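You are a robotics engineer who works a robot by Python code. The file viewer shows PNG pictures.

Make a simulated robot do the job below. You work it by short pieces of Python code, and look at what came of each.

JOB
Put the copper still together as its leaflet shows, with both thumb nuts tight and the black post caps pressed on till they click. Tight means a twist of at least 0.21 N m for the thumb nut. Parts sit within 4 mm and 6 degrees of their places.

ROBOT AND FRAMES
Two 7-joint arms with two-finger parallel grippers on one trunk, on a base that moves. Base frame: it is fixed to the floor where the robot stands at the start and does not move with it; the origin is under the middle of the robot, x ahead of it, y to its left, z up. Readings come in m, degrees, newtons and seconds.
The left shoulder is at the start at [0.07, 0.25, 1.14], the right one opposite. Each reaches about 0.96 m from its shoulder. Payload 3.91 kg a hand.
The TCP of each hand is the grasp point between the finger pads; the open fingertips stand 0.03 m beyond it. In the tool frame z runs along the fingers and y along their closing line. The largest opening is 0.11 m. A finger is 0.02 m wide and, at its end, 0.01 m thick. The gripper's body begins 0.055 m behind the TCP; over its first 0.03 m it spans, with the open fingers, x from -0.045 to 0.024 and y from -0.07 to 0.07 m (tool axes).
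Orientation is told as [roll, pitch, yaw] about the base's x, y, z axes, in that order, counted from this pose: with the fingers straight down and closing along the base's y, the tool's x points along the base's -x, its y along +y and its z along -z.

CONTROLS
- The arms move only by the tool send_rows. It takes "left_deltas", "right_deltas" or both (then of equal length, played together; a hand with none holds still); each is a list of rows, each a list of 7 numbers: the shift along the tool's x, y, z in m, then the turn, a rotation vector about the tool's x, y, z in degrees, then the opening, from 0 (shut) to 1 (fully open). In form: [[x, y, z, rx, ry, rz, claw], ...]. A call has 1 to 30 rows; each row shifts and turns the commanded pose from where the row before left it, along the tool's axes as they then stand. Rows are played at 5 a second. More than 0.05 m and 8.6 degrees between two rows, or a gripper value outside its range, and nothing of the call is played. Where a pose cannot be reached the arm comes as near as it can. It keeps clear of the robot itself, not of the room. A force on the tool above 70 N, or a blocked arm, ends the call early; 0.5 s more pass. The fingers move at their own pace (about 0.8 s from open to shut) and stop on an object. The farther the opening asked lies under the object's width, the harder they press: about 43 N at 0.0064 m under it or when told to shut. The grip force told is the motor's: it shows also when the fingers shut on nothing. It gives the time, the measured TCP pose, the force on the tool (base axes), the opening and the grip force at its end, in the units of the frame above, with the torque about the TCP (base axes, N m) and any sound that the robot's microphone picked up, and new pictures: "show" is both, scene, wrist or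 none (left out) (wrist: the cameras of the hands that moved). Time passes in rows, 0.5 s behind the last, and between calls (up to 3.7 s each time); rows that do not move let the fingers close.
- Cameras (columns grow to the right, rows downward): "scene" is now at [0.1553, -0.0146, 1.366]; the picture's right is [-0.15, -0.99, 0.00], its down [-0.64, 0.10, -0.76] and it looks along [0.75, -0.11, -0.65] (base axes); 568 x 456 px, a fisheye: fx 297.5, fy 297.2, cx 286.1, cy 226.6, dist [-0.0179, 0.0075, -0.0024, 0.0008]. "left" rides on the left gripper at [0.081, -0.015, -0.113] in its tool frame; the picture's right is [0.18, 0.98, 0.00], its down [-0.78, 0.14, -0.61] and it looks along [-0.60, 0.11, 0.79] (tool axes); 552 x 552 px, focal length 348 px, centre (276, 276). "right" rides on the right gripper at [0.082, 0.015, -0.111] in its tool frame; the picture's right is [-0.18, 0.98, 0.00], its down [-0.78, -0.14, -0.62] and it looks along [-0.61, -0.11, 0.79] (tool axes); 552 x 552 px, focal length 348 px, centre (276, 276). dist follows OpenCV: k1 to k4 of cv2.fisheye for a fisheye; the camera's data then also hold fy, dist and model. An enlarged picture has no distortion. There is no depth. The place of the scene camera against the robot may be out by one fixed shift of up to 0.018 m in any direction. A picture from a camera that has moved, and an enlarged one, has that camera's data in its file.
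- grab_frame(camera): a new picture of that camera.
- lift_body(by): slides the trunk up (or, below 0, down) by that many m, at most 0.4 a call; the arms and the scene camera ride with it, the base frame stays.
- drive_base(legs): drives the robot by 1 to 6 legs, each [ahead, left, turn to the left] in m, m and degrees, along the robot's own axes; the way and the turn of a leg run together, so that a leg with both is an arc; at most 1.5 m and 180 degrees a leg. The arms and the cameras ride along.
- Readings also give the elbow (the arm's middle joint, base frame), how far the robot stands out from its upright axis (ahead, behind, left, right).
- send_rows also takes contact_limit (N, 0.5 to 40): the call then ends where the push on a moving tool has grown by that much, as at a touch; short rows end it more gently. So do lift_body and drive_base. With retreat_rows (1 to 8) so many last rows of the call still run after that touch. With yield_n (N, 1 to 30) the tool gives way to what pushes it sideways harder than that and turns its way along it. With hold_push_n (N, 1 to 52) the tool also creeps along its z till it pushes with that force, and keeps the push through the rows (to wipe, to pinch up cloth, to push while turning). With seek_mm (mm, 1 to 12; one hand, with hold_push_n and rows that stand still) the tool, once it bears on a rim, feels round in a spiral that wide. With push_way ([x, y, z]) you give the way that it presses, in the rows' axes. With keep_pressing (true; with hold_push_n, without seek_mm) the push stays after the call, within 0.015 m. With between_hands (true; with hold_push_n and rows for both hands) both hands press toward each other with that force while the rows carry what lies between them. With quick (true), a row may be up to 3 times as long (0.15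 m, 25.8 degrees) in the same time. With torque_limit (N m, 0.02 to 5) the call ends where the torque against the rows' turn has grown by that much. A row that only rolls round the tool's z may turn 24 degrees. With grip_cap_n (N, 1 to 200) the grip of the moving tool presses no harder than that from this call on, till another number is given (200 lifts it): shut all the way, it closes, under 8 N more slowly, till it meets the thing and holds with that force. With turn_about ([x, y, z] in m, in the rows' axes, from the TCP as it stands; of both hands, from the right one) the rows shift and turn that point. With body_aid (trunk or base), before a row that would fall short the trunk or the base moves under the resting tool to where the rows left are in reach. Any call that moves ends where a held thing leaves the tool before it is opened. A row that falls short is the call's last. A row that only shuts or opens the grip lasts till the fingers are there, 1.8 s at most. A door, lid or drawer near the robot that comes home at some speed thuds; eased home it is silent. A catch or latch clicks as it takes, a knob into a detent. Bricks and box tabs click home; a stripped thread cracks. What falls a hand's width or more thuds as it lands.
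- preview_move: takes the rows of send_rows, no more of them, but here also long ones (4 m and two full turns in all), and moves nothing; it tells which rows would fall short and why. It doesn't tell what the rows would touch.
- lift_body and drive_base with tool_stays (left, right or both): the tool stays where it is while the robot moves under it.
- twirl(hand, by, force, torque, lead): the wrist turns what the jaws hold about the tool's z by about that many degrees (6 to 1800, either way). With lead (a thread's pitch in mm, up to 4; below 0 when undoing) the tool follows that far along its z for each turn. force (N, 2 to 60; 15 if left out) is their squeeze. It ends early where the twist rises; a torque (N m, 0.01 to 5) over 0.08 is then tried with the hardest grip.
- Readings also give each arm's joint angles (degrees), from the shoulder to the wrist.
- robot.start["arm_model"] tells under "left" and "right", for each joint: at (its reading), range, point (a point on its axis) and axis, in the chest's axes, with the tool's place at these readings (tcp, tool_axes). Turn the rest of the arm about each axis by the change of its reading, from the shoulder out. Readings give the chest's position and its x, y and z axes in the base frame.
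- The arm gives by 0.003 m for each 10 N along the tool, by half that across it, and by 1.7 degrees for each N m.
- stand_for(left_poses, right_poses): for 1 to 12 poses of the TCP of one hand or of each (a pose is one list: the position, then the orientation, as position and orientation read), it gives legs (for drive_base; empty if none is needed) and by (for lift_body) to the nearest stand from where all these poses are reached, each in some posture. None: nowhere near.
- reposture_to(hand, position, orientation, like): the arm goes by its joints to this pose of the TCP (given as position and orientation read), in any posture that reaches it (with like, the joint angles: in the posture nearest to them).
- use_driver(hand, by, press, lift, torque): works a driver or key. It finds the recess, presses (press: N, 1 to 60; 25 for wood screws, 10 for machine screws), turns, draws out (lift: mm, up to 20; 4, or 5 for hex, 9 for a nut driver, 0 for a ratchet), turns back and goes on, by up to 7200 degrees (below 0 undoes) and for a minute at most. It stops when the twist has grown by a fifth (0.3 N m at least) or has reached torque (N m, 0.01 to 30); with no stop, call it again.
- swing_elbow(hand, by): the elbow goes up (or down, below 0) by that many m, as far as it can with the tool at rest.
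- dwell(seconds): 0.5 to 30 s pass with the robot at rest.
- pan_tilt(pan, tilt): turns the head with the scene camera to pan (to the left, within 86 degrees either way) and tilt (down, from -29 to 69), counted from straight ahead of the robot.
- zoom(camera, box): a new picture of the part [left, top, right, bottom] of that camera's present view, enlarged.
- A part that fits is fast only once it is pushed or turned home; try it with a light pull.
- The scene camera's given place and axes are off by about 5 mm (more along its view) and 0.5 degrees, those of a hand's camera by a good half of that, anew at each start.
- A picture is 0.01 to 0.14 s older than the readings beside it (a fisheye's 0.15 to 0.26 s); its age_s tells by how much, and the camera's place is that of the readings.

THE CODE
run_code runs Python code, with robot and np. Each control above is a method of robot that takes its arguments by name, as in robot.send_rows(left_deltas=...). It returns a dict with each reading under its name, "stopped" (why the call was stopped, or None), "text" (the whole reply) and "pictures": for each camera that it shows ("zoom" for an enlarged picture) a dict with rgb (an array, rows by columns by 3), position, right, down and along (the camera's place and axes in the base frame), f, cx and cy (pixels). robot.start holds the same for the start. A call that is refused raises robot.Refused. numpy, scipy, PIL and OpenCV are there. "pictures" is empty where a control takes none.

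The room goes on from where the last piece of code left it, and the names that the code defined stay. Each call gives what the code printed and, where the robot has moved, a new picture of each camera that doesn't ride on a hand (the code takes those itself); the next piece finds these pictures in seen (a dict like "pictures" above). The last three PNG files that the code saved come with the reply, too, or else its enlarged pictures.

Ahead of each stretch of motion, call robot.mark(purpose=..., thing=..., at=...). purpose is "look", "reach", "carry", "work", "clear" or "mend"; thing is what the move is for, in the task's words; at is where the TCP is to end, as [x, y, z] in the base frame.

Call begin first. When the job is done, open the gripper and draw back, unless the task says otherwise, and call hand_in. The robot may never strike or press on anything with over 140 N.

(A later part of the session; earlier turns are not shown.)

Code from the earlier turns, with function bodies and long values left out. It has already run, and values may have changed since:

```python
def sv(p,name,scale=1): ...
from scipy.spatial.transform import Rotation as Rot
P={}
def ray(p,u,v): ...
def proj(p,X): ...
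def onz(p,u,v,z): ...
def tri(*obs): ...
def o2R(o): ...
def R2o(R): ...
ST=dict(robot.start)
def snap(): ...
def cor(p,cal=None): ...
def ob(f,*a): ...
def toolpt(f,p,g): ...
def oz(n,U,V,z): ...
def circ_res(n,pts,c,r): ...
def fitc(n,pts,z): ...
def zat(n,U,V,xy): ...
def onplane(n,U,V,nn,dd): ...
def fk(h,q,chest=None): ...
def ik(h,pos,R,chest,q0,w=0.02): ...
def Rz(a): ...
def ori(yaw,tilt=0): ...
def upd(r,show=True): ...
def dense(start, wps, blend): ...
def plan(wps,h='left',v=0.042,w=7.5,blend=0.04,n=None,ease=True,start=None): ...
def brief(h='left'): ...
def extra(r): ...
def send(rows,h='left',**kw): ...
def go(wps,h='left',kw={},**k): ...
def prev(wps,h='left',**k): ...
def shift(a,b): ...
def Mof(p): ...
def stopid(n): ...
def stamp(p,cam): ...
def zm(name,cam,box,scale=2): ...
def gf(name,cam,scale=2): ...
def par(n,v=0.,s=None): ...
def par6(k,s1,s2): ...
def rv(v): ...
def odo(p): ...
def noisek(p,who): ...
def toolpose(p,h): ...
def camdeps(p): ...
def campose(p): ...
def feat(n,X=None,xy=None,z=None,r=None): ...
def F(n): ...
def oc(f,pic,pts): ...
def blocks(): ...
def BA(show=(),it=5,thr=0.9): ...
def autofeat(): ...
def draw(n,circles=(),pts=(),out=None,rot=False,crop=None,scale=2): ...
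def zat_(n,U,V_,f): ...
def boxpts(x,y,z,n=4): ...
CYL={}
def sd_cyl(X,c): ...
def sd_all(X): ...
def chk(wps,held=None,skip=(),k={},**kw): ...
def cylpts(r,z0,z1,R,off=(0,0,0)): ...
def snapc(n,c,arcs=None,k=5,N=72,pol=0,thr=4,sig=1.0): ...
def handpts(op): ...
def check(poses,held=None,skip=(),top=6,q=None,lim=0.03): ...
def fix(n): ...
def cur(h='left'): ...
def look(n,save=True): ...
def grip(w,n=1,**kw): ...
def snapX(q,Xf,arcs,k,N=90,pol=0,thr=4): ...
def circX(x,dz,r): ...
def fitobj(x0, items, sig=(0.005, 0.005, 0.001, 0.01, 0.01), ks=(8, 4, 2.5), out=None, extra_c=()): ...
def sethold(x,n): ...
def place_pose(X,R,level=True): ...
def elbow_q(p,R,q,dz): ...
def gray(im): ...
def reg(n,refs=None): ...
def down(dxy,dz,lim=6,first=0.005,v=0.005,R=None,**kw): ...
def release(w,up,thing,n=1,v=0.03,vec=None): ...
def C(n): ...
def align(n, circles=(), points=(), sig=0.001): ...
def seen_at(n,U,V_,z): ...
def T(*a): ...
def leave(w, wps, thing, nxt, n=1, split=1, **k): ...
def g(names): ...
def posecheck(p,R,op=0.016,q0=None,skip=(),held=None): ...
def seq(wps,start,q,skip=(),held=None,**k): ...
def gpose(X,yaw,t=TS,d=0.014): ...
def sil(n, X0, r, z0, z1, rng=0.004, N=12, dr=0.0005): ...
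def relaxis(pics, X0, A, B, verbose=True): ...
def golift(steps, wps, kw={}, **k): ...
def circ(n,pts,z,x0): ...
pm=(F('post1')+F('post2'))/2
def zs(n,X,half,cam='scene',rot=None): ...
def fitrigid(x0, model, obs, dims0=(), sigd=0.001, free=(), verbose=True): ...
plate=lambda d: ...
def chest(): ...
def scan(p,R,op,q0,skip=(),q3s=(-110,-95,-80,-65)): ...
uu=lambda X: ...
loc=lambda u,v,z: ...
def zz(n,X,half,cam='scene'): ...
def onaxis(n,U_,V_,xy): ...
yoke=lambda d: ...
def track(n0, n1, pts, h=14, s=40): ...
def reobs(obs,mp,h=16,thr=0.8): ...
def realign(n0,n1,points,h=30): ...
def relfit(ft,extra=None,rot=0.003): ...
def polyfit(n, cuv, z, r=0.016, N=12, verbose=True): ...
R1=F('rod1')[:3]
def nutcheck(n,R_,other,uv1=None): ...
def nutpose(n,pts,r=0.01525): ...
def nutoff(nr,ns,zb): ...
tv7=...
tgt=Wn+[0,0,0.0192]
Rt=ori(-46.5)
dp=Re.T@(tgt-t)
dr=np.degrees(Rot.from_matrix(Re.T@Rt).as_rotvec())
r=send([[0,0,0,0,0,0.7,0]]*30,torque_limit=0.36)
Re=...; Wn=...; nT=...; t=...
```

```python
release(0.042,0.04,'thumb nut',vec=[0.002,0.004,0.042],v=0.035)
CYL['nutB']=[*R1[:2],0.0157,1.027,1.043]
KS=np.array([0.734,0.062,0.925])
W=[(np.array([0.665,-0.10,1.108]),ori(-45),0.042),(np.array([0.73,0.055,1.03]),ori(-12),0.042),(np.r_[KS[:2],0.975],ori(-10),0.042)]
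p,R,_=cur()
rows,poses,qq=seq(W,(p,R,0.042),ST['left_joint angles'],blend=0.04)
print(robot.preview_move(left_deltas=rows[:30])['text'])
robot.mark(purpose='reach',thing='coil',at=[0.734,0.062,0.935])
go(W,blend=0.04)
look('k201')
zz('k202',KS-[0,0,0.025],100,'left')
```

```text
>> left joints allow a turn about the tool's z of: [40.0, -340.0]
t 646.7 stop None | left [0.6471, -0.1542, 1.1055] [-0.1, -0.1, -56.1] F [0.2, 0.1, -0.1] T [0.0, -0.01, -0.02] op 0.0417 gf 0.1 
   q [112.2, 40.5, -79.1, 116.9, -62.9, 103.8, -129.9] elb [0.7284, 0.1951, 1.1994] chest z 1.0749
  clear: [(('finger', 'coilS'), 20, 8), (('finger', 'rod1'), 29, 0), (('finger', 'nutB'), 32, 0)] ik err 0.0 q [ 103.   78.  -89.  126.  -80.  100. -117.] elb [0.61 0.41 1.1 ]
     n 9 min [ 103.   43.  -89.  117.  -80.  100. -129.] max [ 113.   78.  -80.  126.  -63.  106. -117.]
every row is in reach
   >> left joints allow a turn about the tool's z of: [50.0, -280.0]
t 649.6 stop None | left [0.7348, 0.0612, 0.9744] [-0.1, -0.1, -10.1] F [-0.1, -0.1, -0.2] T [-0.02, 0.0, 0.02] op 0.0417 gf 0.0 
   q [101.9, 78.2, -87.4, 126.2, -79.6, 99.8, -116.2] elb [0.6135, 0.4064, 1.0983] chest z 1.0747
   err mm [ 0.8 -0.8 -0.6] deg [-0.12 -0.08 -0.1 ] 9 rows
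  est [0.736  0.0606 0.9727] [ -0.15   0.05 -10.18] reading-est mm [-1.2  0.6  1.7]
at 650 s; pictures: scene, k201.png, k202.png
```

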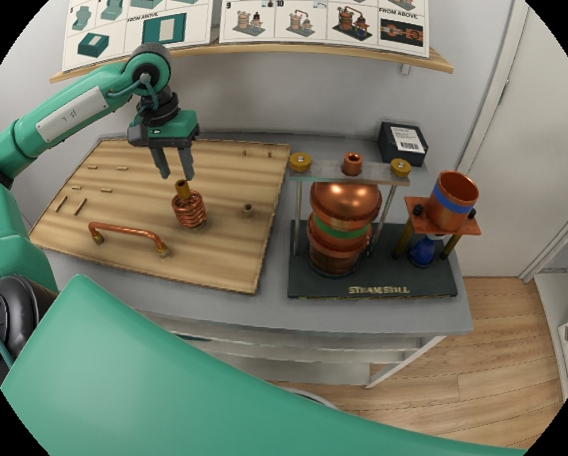

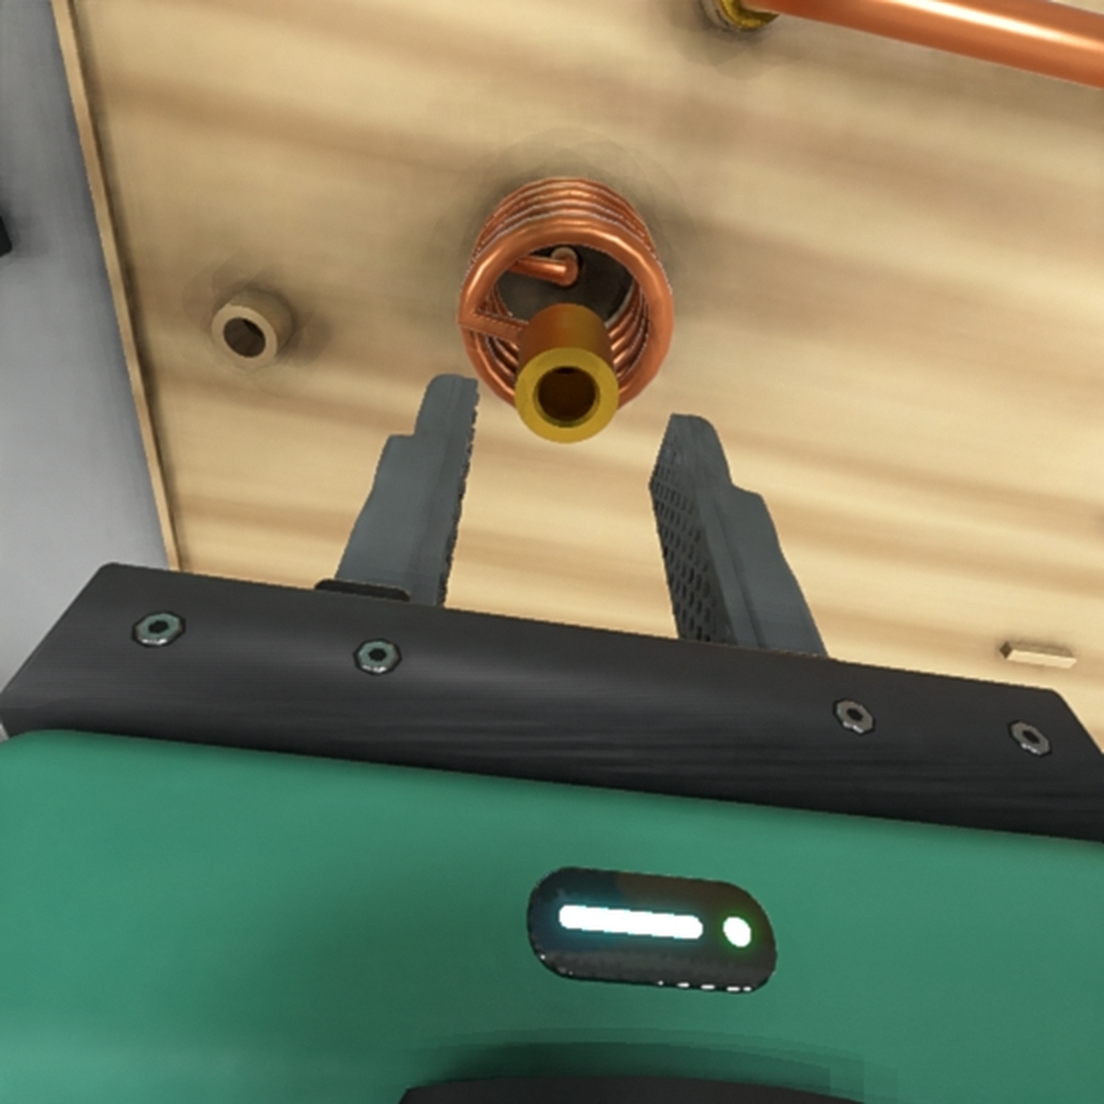

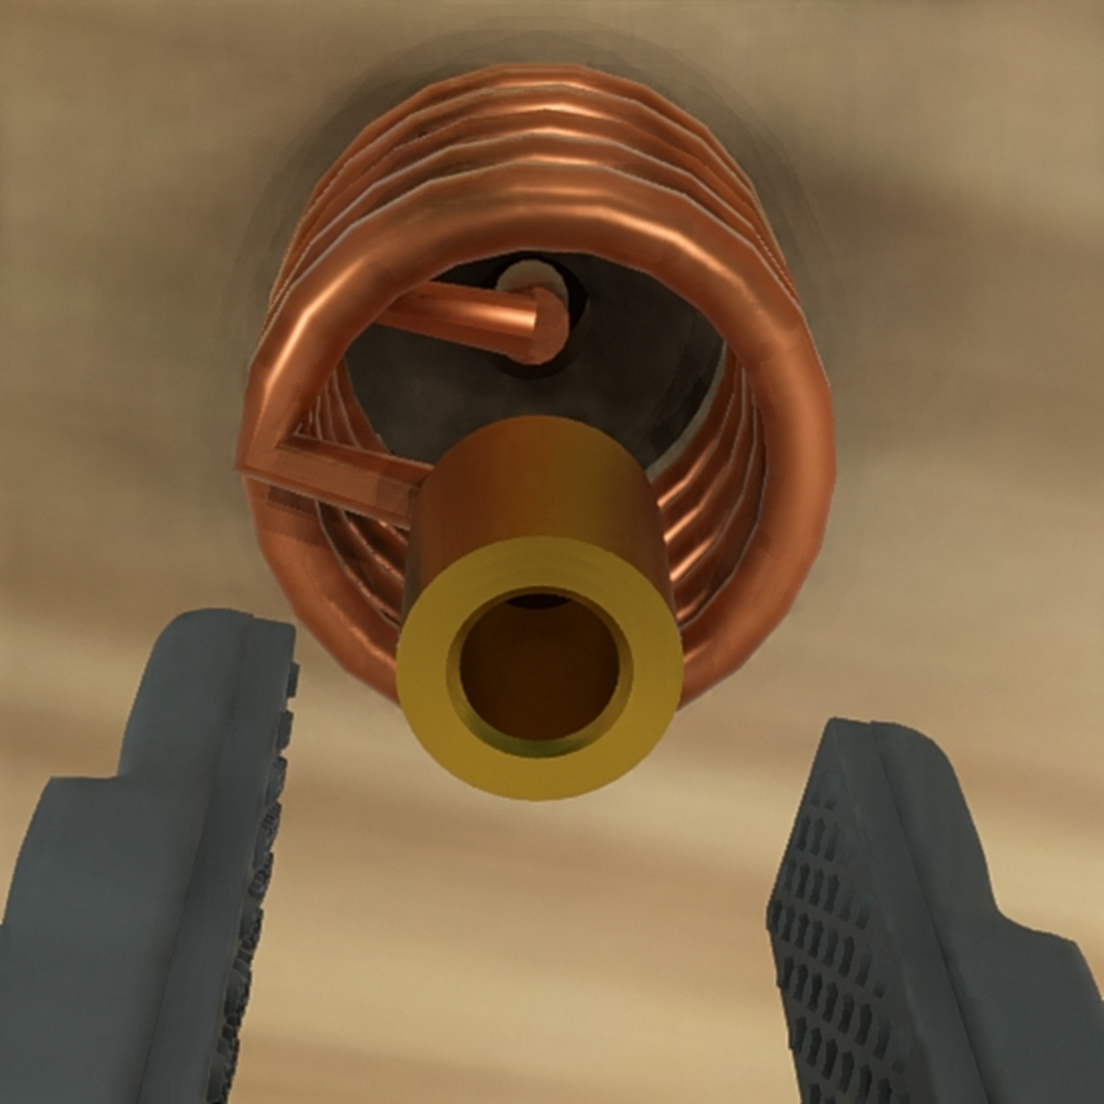

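```python
so=[(540,537),(397,668),(683,668),(540,800),(440,574),(640,574),(440,762),(640,762)]
for z in (0.921,0.925,0.929):
    a=circ('k202',so,z,[0.734,0.062,0.012]); b=circ('k200',[(384,290),(590,248),(510,203),(465,338),(420,228),(560,305)],z,[0.734,0.062,0.012])
def dirn(n,p0,p1,z):
    a,b=oz(n,*p0,z),oz(n,*p1,z); return np.degrees(np.arctan2(*(b-a)[1::-1]))
print('bottom bar',dirn('k202',(535,290),(425,281),0.835),dirn('k202',(520,361),(375,323),0.835),dirn('k202',(530,322),(410,301),0.835))
print('top bar',dirn('k202',(432,466),(297,432),0.89),dirn('k202',(410,527),(270,482),0.89),dirn('k200',(645,482),(765,517),0.89))
for z in (0.885,0.89,0.895):
    X=oz('k202',235,467,z); print(z,np.degrees(np.arctan2(X[1]-0.061,X[0]-0.735)),np.hypot(X[1]-0.061,X[0]-0.735))
print(toolpose(P['k202'],'left')[0])
zz('k203',[0.734,0.062,0.87],30)
```

```text
circ k202 0.921 [0.737  0.0606 0.0132] [-0.   0.  -0.   0.   0.1 -0.1 -0.1  0.1]
  circ k200 0.921 [0.7409 0.0639 0.0131] [-0.1  0.1 -0.1  0.1  0.2 -0.1]
  circ k202 0.925 [0.7351 0.0605 0.0129] [-0.   0.  -0.   0.   0.1 -0.  -0.1  0. ]
  circ k200 0.925 [0.7363 0.0618 0.013 ] [-0.1  0.1 -0.1  0.1  0.2 -0.1]
  circ k202 0.929 [0.7331 0.0605 0.0126] [-0.   0.  -0.   0.   0.1 -0.  -0.1  0. ]
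  circ k200 0.929 [0.7317 0.0597 0.0128] [-0.1  0.1 -0.1  0.1  0.2 -0.1]
bottom bar -93.94770606646455 -103.83698143166835 -99.06090143232771
top bar -103.83880515773258 -107.99212129855569 -111.92972651872246
0.885 -96.49217049368909 0.0324266940282496
0.89 -99.97490889936839 0.03198880243290175
0.895 -103.54072856800214 0.03167211515578025
[0.736  0.0606 0.9727]
at 650 s; pictures: k203.png
```

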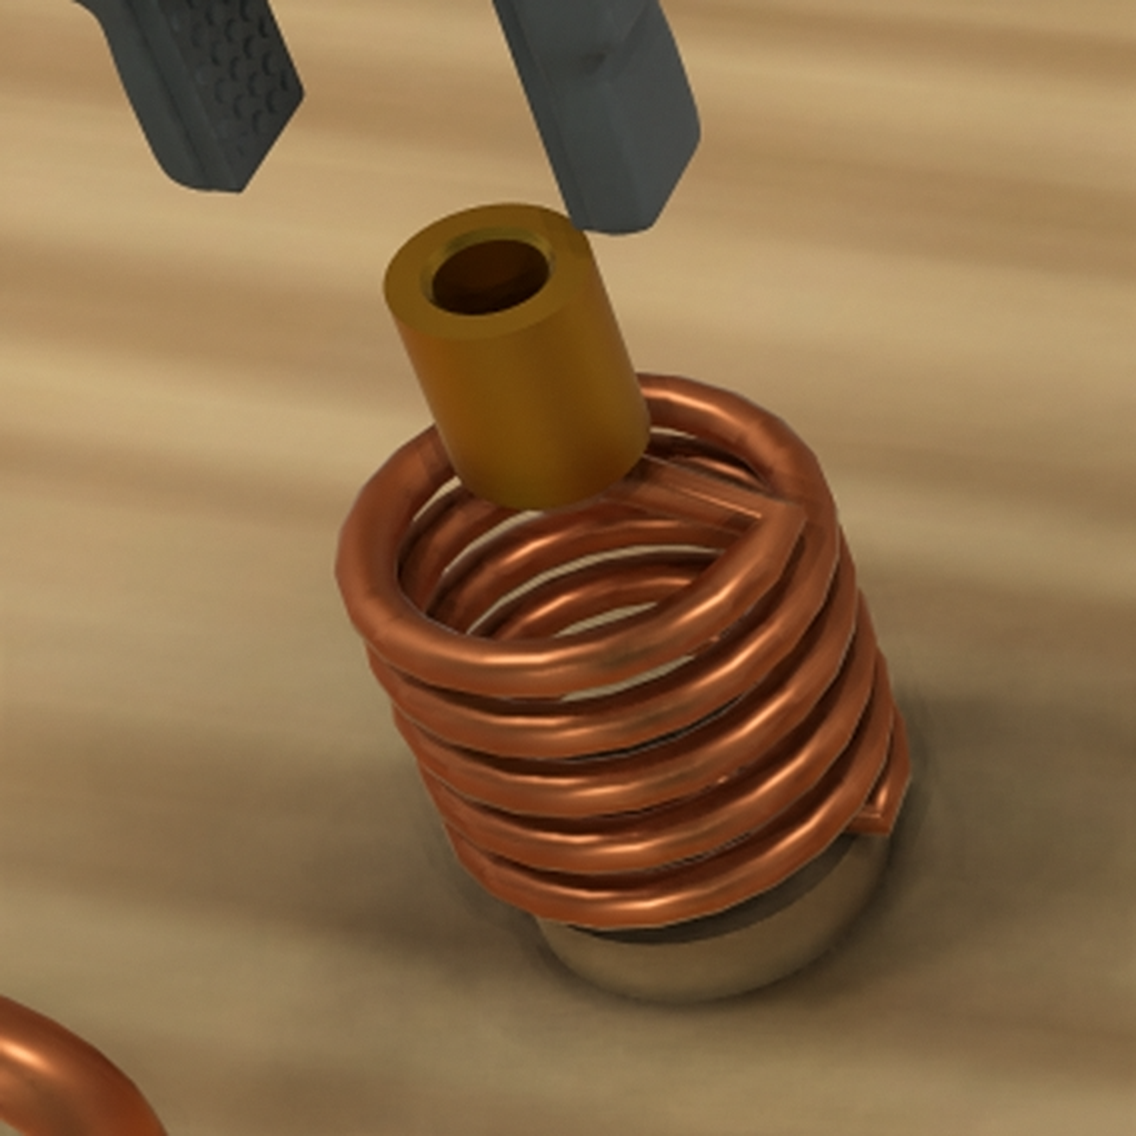

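```python
p,R,_=cur()
go([(p+[-0.0006,0,-0.02],ori(-10)),(p+[-0.0006,0,-0.0385],ori(-10))],v=0.012,blend=0.002)
look('k204',False)
zz('k205',KS-[0,0,0.015],110,'left')
```

```text
>> left joints allow a turn about the tool's z of: [50.0, -280.0]
t 651.0 stop None | left [0.7351, 0.0607, 0.9355] [-0.1, 0.0, -10.1] F [-0.1, 0.4, 0.1] T [0.0, -0.03, 0.02] op 0.0417 gf 0.0 
   q [97.6, 79.1, -89.3, 127.5, -83.9, 95.4, -116.5] elb [0.6073, 0.4116, 1.0885] chest z 1.0747
   err mm [-0.3  0.1  1.3] deg [-0.1   0.02 -0.1 ] 5 rows
  est [0.7359 0.0604 0.9336] [ -0.15  -0.13 -10.13] reading-est mm [-0.8  0.3  1.9]
at 651 s; pictures: scene, k205.png
```

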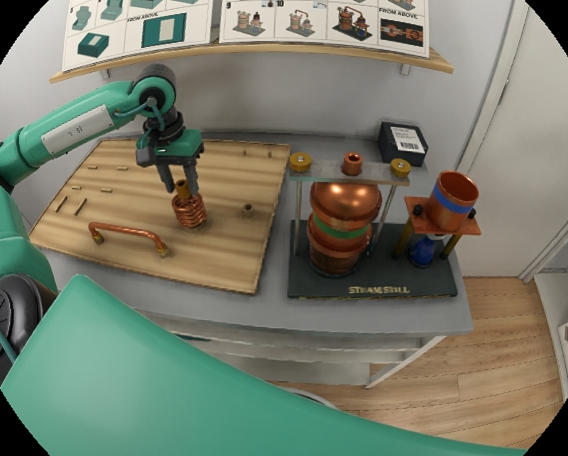

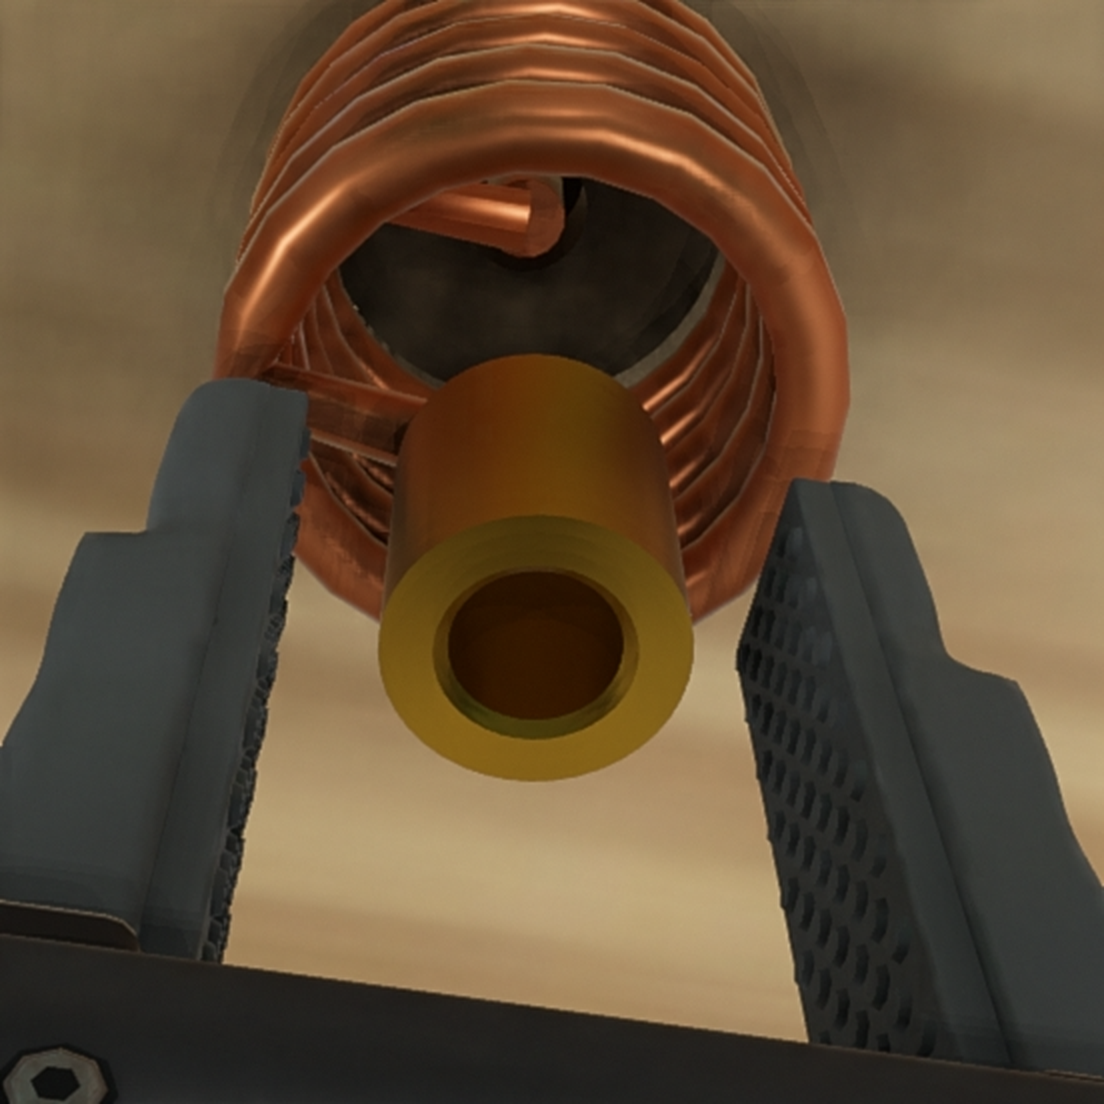

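```python
so2=[(536,515),(379,647),(693,647),(536,781),(425,554),(647,554),(425,742),(647,742)]
kT=nutpose('k205',so2,r=0.013); nutpose('k202',so,r=0.013)
if np.linalg.norm(kT[:2])<0.0015:
    grip(0,1,grip_cap_n=40)
    look('k206',False)
    zz('k207',KS-[0,0,0.025],110,'left')
    zz('k208',[0.734,0.062,0.87],30)
```

```text
nut top in tool [0.1  0.07 9.83]
  nut top in tool [ 0.27  0.06 48.98]
   >> left joints allow a turn about the tool's z of: [50.0, -280.0]
t 651.6 stop None | left [0.7347, 0.0607, 0.9357] [0.0, 0.1, -10.1] F [0.4, 0.0, 1.4] T [0.06, -0.01, 0.03] op 0.0252 gf 43.5 
   q [97.6, 79.0, -89.3, 127.5, -83.9, 95.6, -116.4] elb [0.6119, 0.4121, 1.0909] chest z 1.0747
  est [0.7351 0.06   0.9341] [  0.04   0.17 -10.07] reading-est mm [-0.4  0.7  1.6]
at 652 s; pictures: scene, k207.png, k208.png
```

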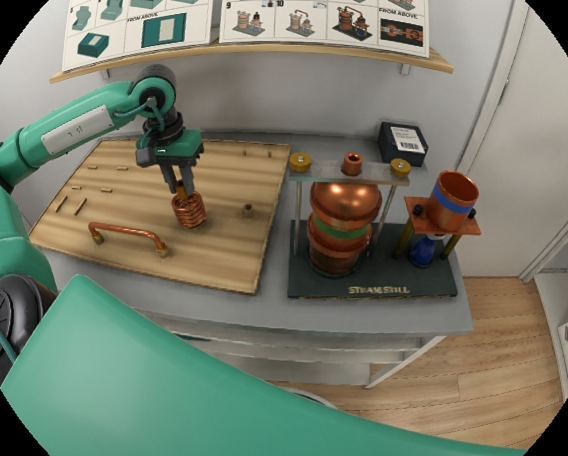

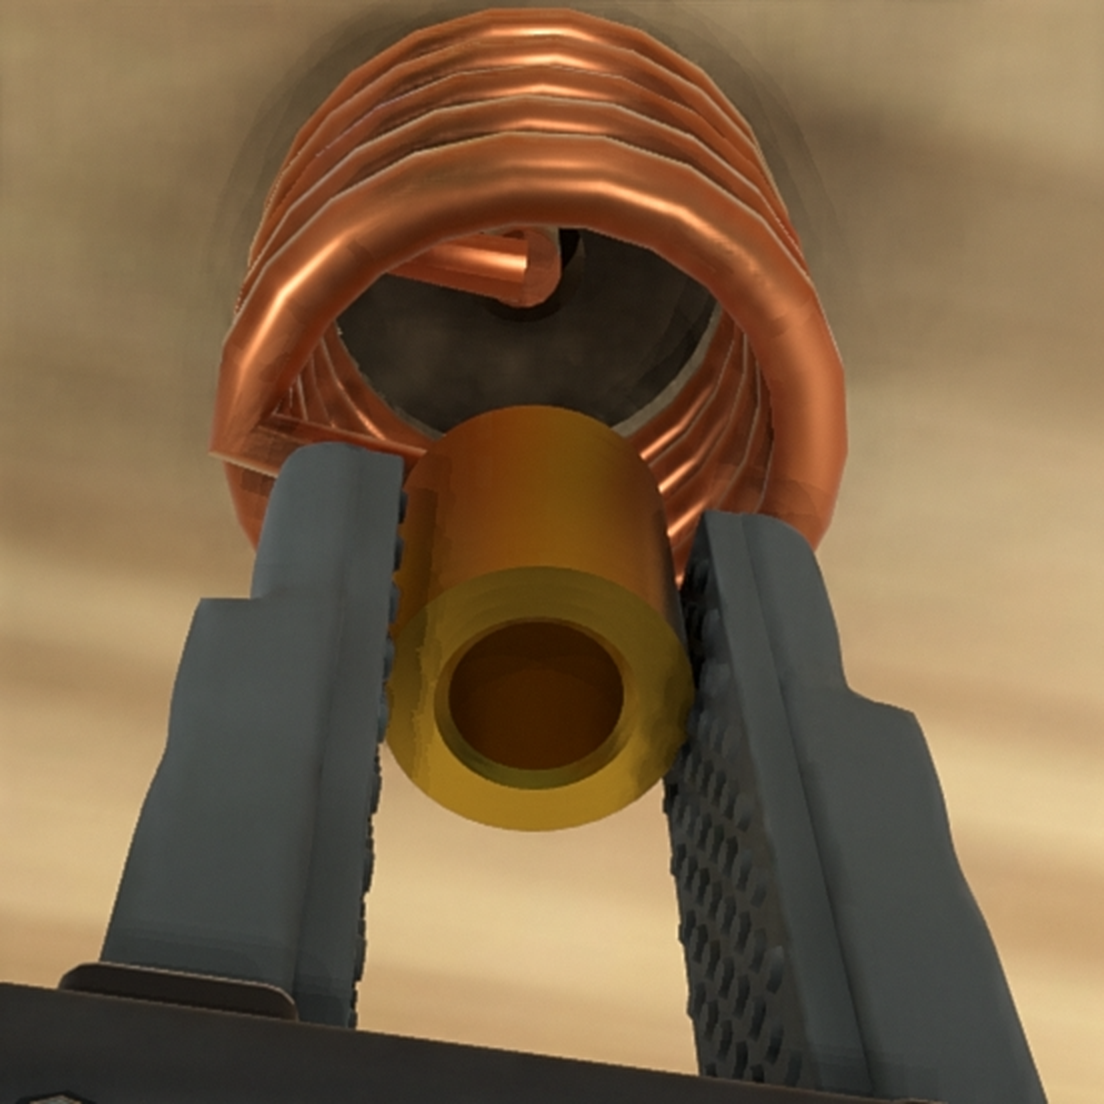

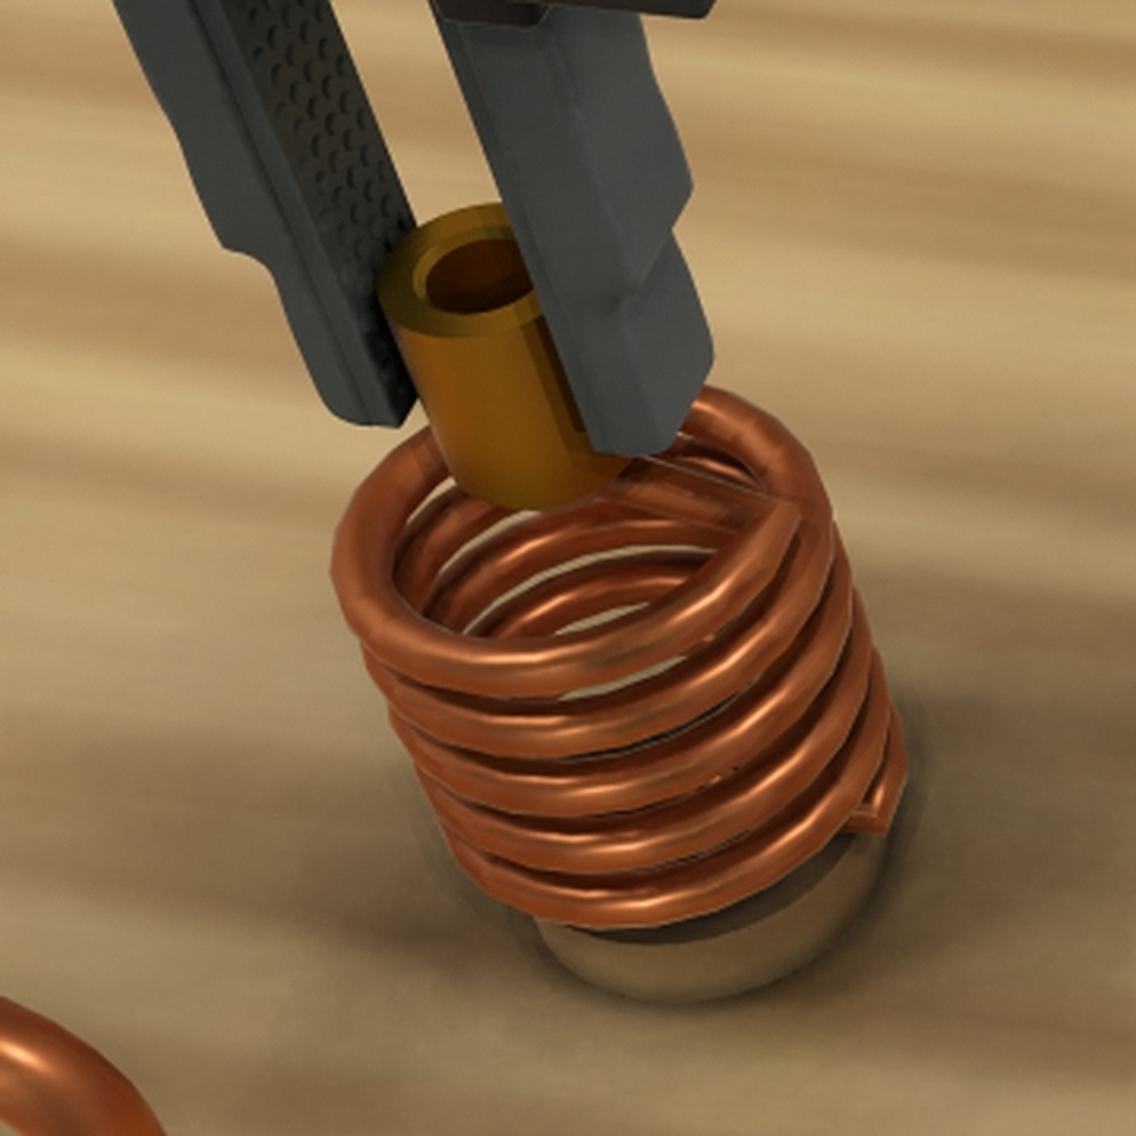

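```python
CYL.pop('coil',None); CYL.pop('coilS',None)
p,R,_=cur()
coilH=np.vstack([cylpts(0.032,-0.112,-0.04,R),cylpts(0.005,-0.126,-0.11,R)])
print(pm)
YC=-10.1+6.3
W=[(np.array([0.738,0.03,1.07]),ori(-9)),(np.array([0.735,-0.17,1.175]),ori(-7)),(np.array([0.66,-0.39,1.175]),ori(-4)),(np.array([pm[0],pm[1],1.168]),ori(YC)),(np.array([pm[0],pm[1],1.152]),ori(YC))]
rows,poses,qq=seq(W,(p+[0,0,0.04],R,0.025),ST['left_joint angles'],skip=('board',),held=coilH,blend=0.04)
print(robot.preview_move(left_deltas=[[0,0,-0.04,0,0,0,0]]+rows[:29])['text'])
for i,x in enumerate(poses): print(i,x[0].round(3))
```

```text
[ 0.6301 -0.4166  0.9492]
  clear: [(('held', 'cup'), 10, 16), (('held', 'nutA'), 20, 12), (('held', 'rod2'), 23, 12), (('held', 'domeN'), 27, 10), (('held', 'yoke0'), 34, 12)] ik err 0.0 q [116.   2. -84.  74. -66. 103. -83.] elb [ 0.68 -0.06  1.25]
     n 17 min [ 103.    2.  -86.   73.  -78.  102. -115.] max [117.  76. -81. 124. -65. 110. -83.]
every row is in reach
0 [0.736 0.054 0.993]
1 [0.737 0.042 1.03 ]
2 [0.738 0.024 1.065]
3 [ 0.737 -0.006  1.089]
4 [ 0.737 -0.041  1.107]
5 [ 0.736 -0.076  1.125]
6 [ 0.736 -0.11   1.144]
7 [ 0.735 -0.145  1.162]
8 [ 0.729 -0.182  1.173]
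9 [ 0.718 -0.22   1.175]
10 [ 0.705 -0.257  1.175]
11 [ 0.693 -0.294  1.175]
12 [ 0.68  -0.331  1.175]
13 [ 0.667 -0.368  1.175]
14 [ 0.647 -0.402  1.172]
15 [ 0.63  -0.416  1.162]
16 [ 0.63  -0.417  1.152]
at 652 s; pictures: scene
```

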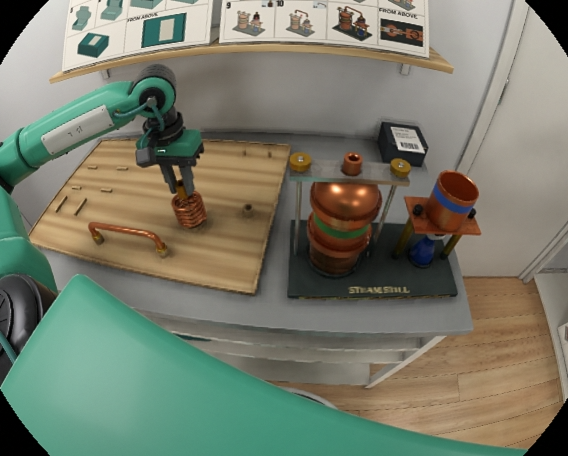

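```python
robot.mark(purpose='carry',thing='coil',at=[float(pm[0]),float(pm[1]),1.06])
golift([[0,0,0.01],[0,0,0.028]],W,blend=0.04)
look('k209')
zz('k210',np.r_[pm[:2],1.03],70,'right')
zz('k211',np.r_[pm[:2],1.03],48)
```

```text
>> left joints allow a turn about the tool's z of: [90.0, -290.0]
t 656.5 stop None | left [0.6284, -0.4157, 1.1513] [0.2, -0.4, -3.6] F [0.5, 0.2, -2.0] T [0.05, 0.02, 0.0] op 0.0252 gf 43.2 
   q [120.9, 2.6, -90.7, 75.7, -60.5, 98.0, -83.7] elb [0.6711, -0.049, 1.2822] chest z 1.076
   err mm [-1.7  0.9 -0.7] 19 rows
  est [ 0.6286 -0.4156  1.1502] [-0.02 -0.3  -3.65] reading-est mm [-0.2 -0.1  1.1]
at 657 s; pictures: scene, k209.png, k210.png, k211.png
```

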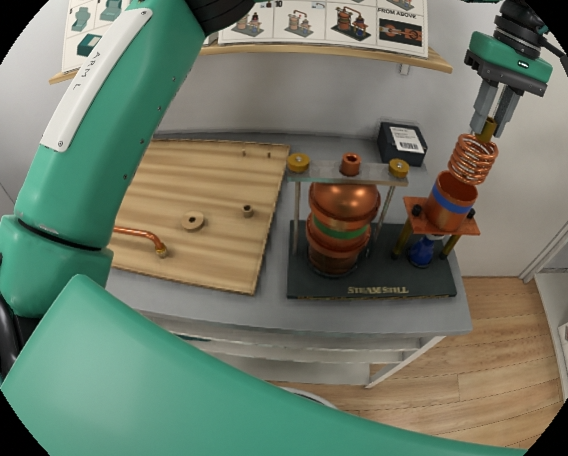

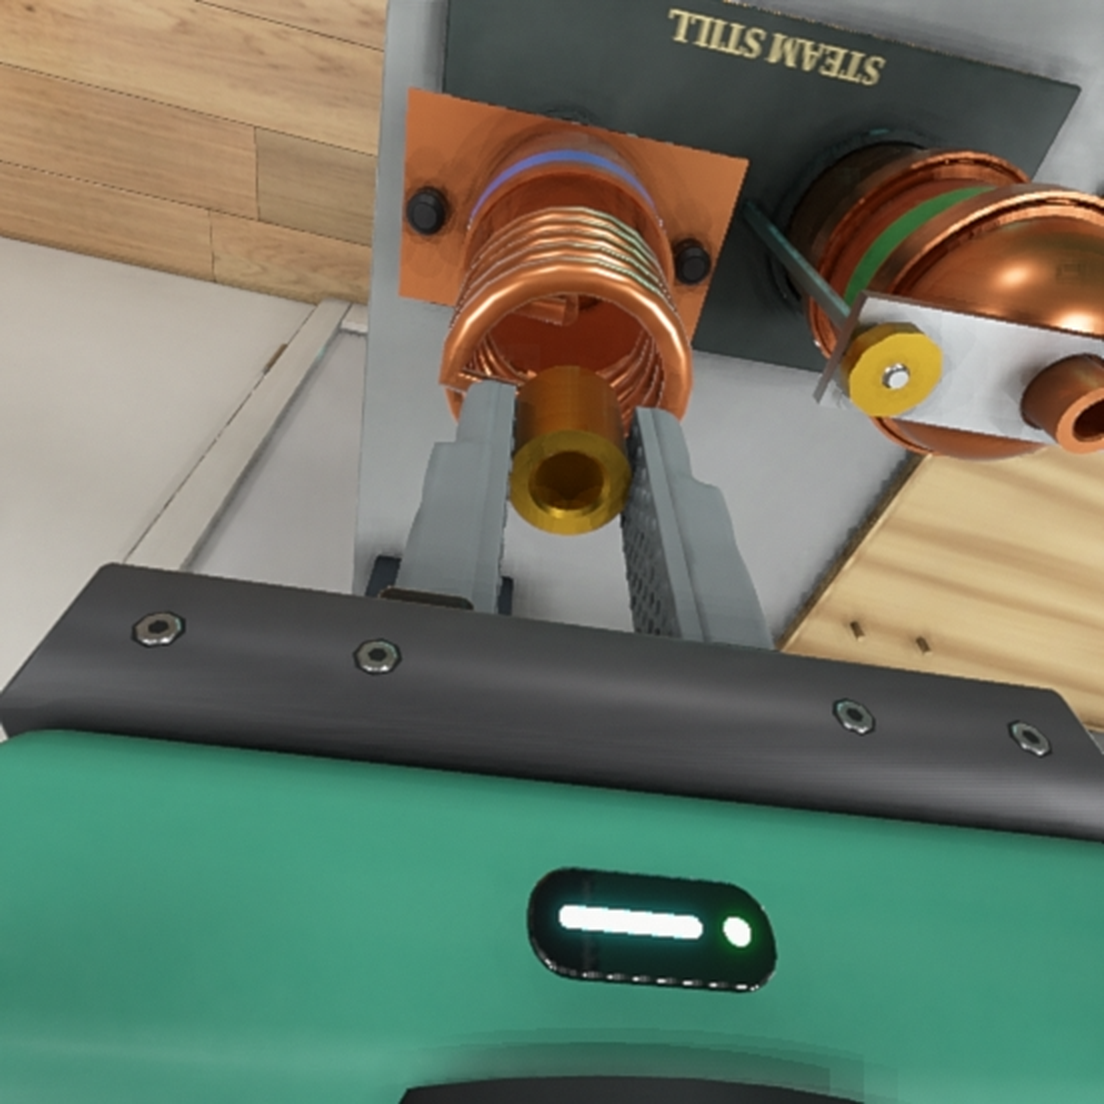

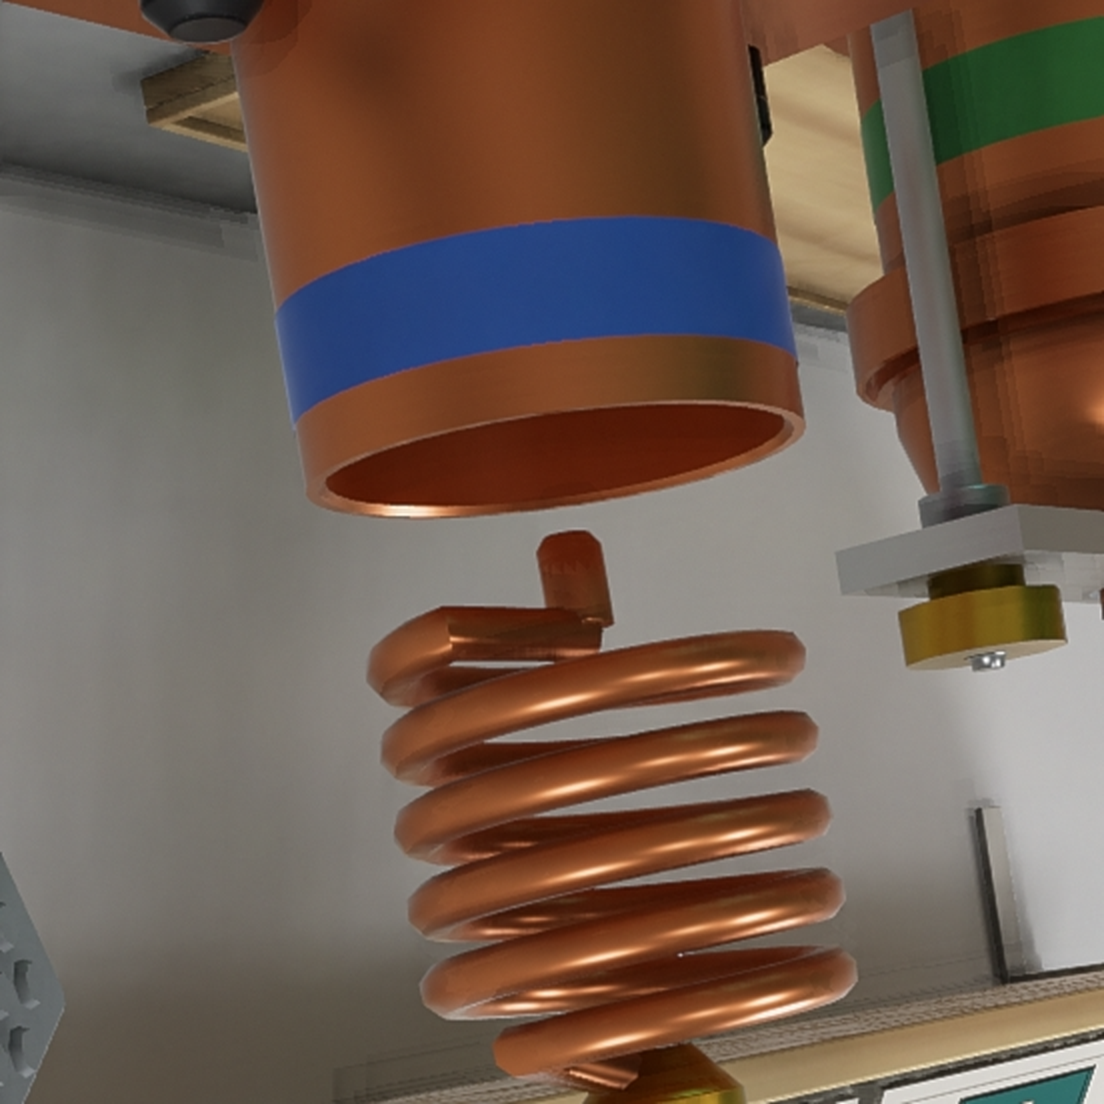

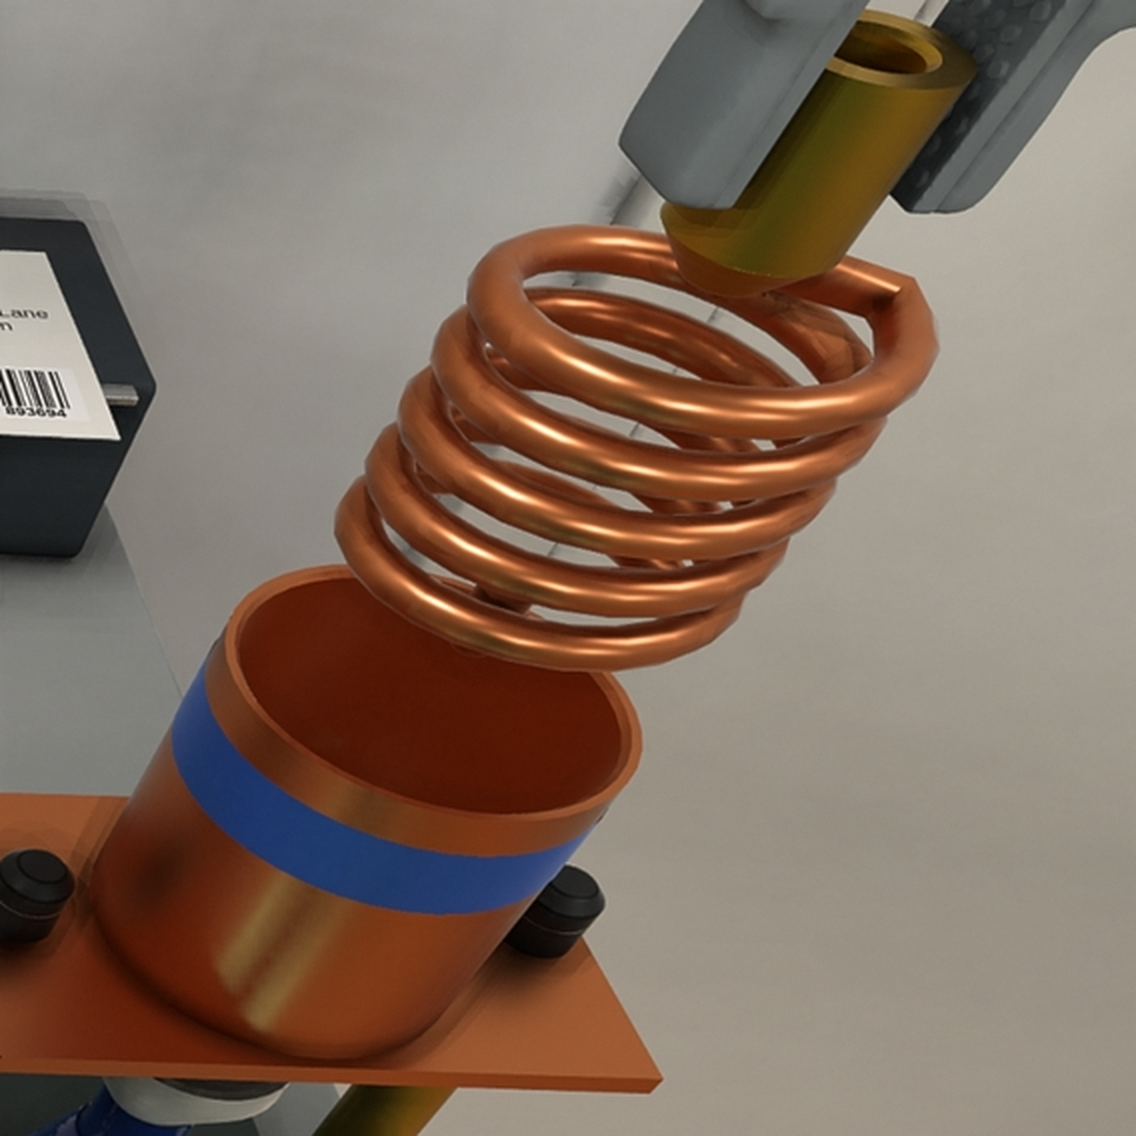

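```python
zz('k212',np.r_[pm[:2],1.07],100,'right')
zz('k213',np.r_[pm[:2],1.0],90,'left')
P['k210']['dt']=P['n234']['dt'].copy(); P['k212']['dt']=P['n234']['dt'].copy()
a=onaxis('k210',566,533,pm[:2])
u1,oc,rc,_=sil('k210',pm,0.0373,0.985,1.013); _,os_,rs,_=sil('k210',pm,0.0048,a[2]+0.004,a[2]+0.010); print('right: cup %.2f (r %.2f) stub %.2f (r %.2f)'%(oc*1e3,rc*1e3,os_*1e3,rs*1e3),u1)
u1,oc2,rc,_=sil('k212',pm,0.0373,0.985,1.013); _,ok,rk,_=sil('k212',pm,0.013,1.111,1.119); print('right: cup %.2f socket %.2f (r %.2f)'%(oc2*1e3,ok*1e3,rk*1e3))
u2,oc3,rc,_=sil('k211',pm,0.0373,0.97,1.01); _,ok3,rk,_=sil('k211',pm,0.013,1.111,1.119); print('scene: cup %.2f (r %.2f) socket %.2f (r %.2f)'%(oc3*1e3,rc*1e3,ok3*1e3,rk*1e3),u2)
def latoff(n,pts,X0):
    q=C(n); v=np.array(X0[:2])-q['position'][:2]; L=np.linalg.norm(v); v/=L; u=np.array([-v[1],v[0]]); out=[]
    for U_,V_ in pts:
        d=np.array(q['along'])+np.array(q['right'])*(U_/2-q['cx'])/q['f']+np.array(q['down'])*(V_/2-q['cy'])/q['f']; s=L/(d[:2]@v)
        out.append((L*(d[:2]@u)/np.linalg.norm(d[:2])*1e3,(q['position'][2]+s*d[2])*1e3))
    return np.array(out).round(1)
print(latoff('k211',[(337,510),(366,460),(400,400),(434,343),(471,282),(938,350),(885,428),(835,492),(786,551),(741,605)],pm))
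print(latoff('k210',[(367,672),(381,750),(394,833),(408,910),(420,993),(805,653),(818,735),(831,813),(845,893),(858,972)],pm))
```

```text
z [1.0245] [-0.1  0. ]
right: cup 0.70 (r 37.50) stub 0.15 (r 4.85) [-0.7281  0.6855]
right: cup 0.75 socket 0.35 (r 12.90)
scene: cup 0.40 (r 37.80) socket -1.70 (r 12.95) [0.673  0.7397]
[[  30.8 1041.6]
 [  30.8 1053. ]
 [  30.9 1066.1]
 [  30.8 1078. ]
 [  30.5 1090.2]
 [ -33.2 1103.7]
 [ -34.1 1089.8]
 [ -34.2 1077.3]
 [ -33.9 1065. ]
 [ -33.6 1053.1]]
[[ -32.3 1040.6]
 [ -32.2 1052.3]
 [ -32.4 1064.7]
 [ -32.2 1076.4]
 [ -32.5 1088.9]
 [  32.6 1047.1]
 [  32.6 1059.6]
 [  32.7 1071.5]
 [  32.9 1083.7]
 [  33.  1095.9]]
at 657 s; pictures: k212.png, k213.png
```

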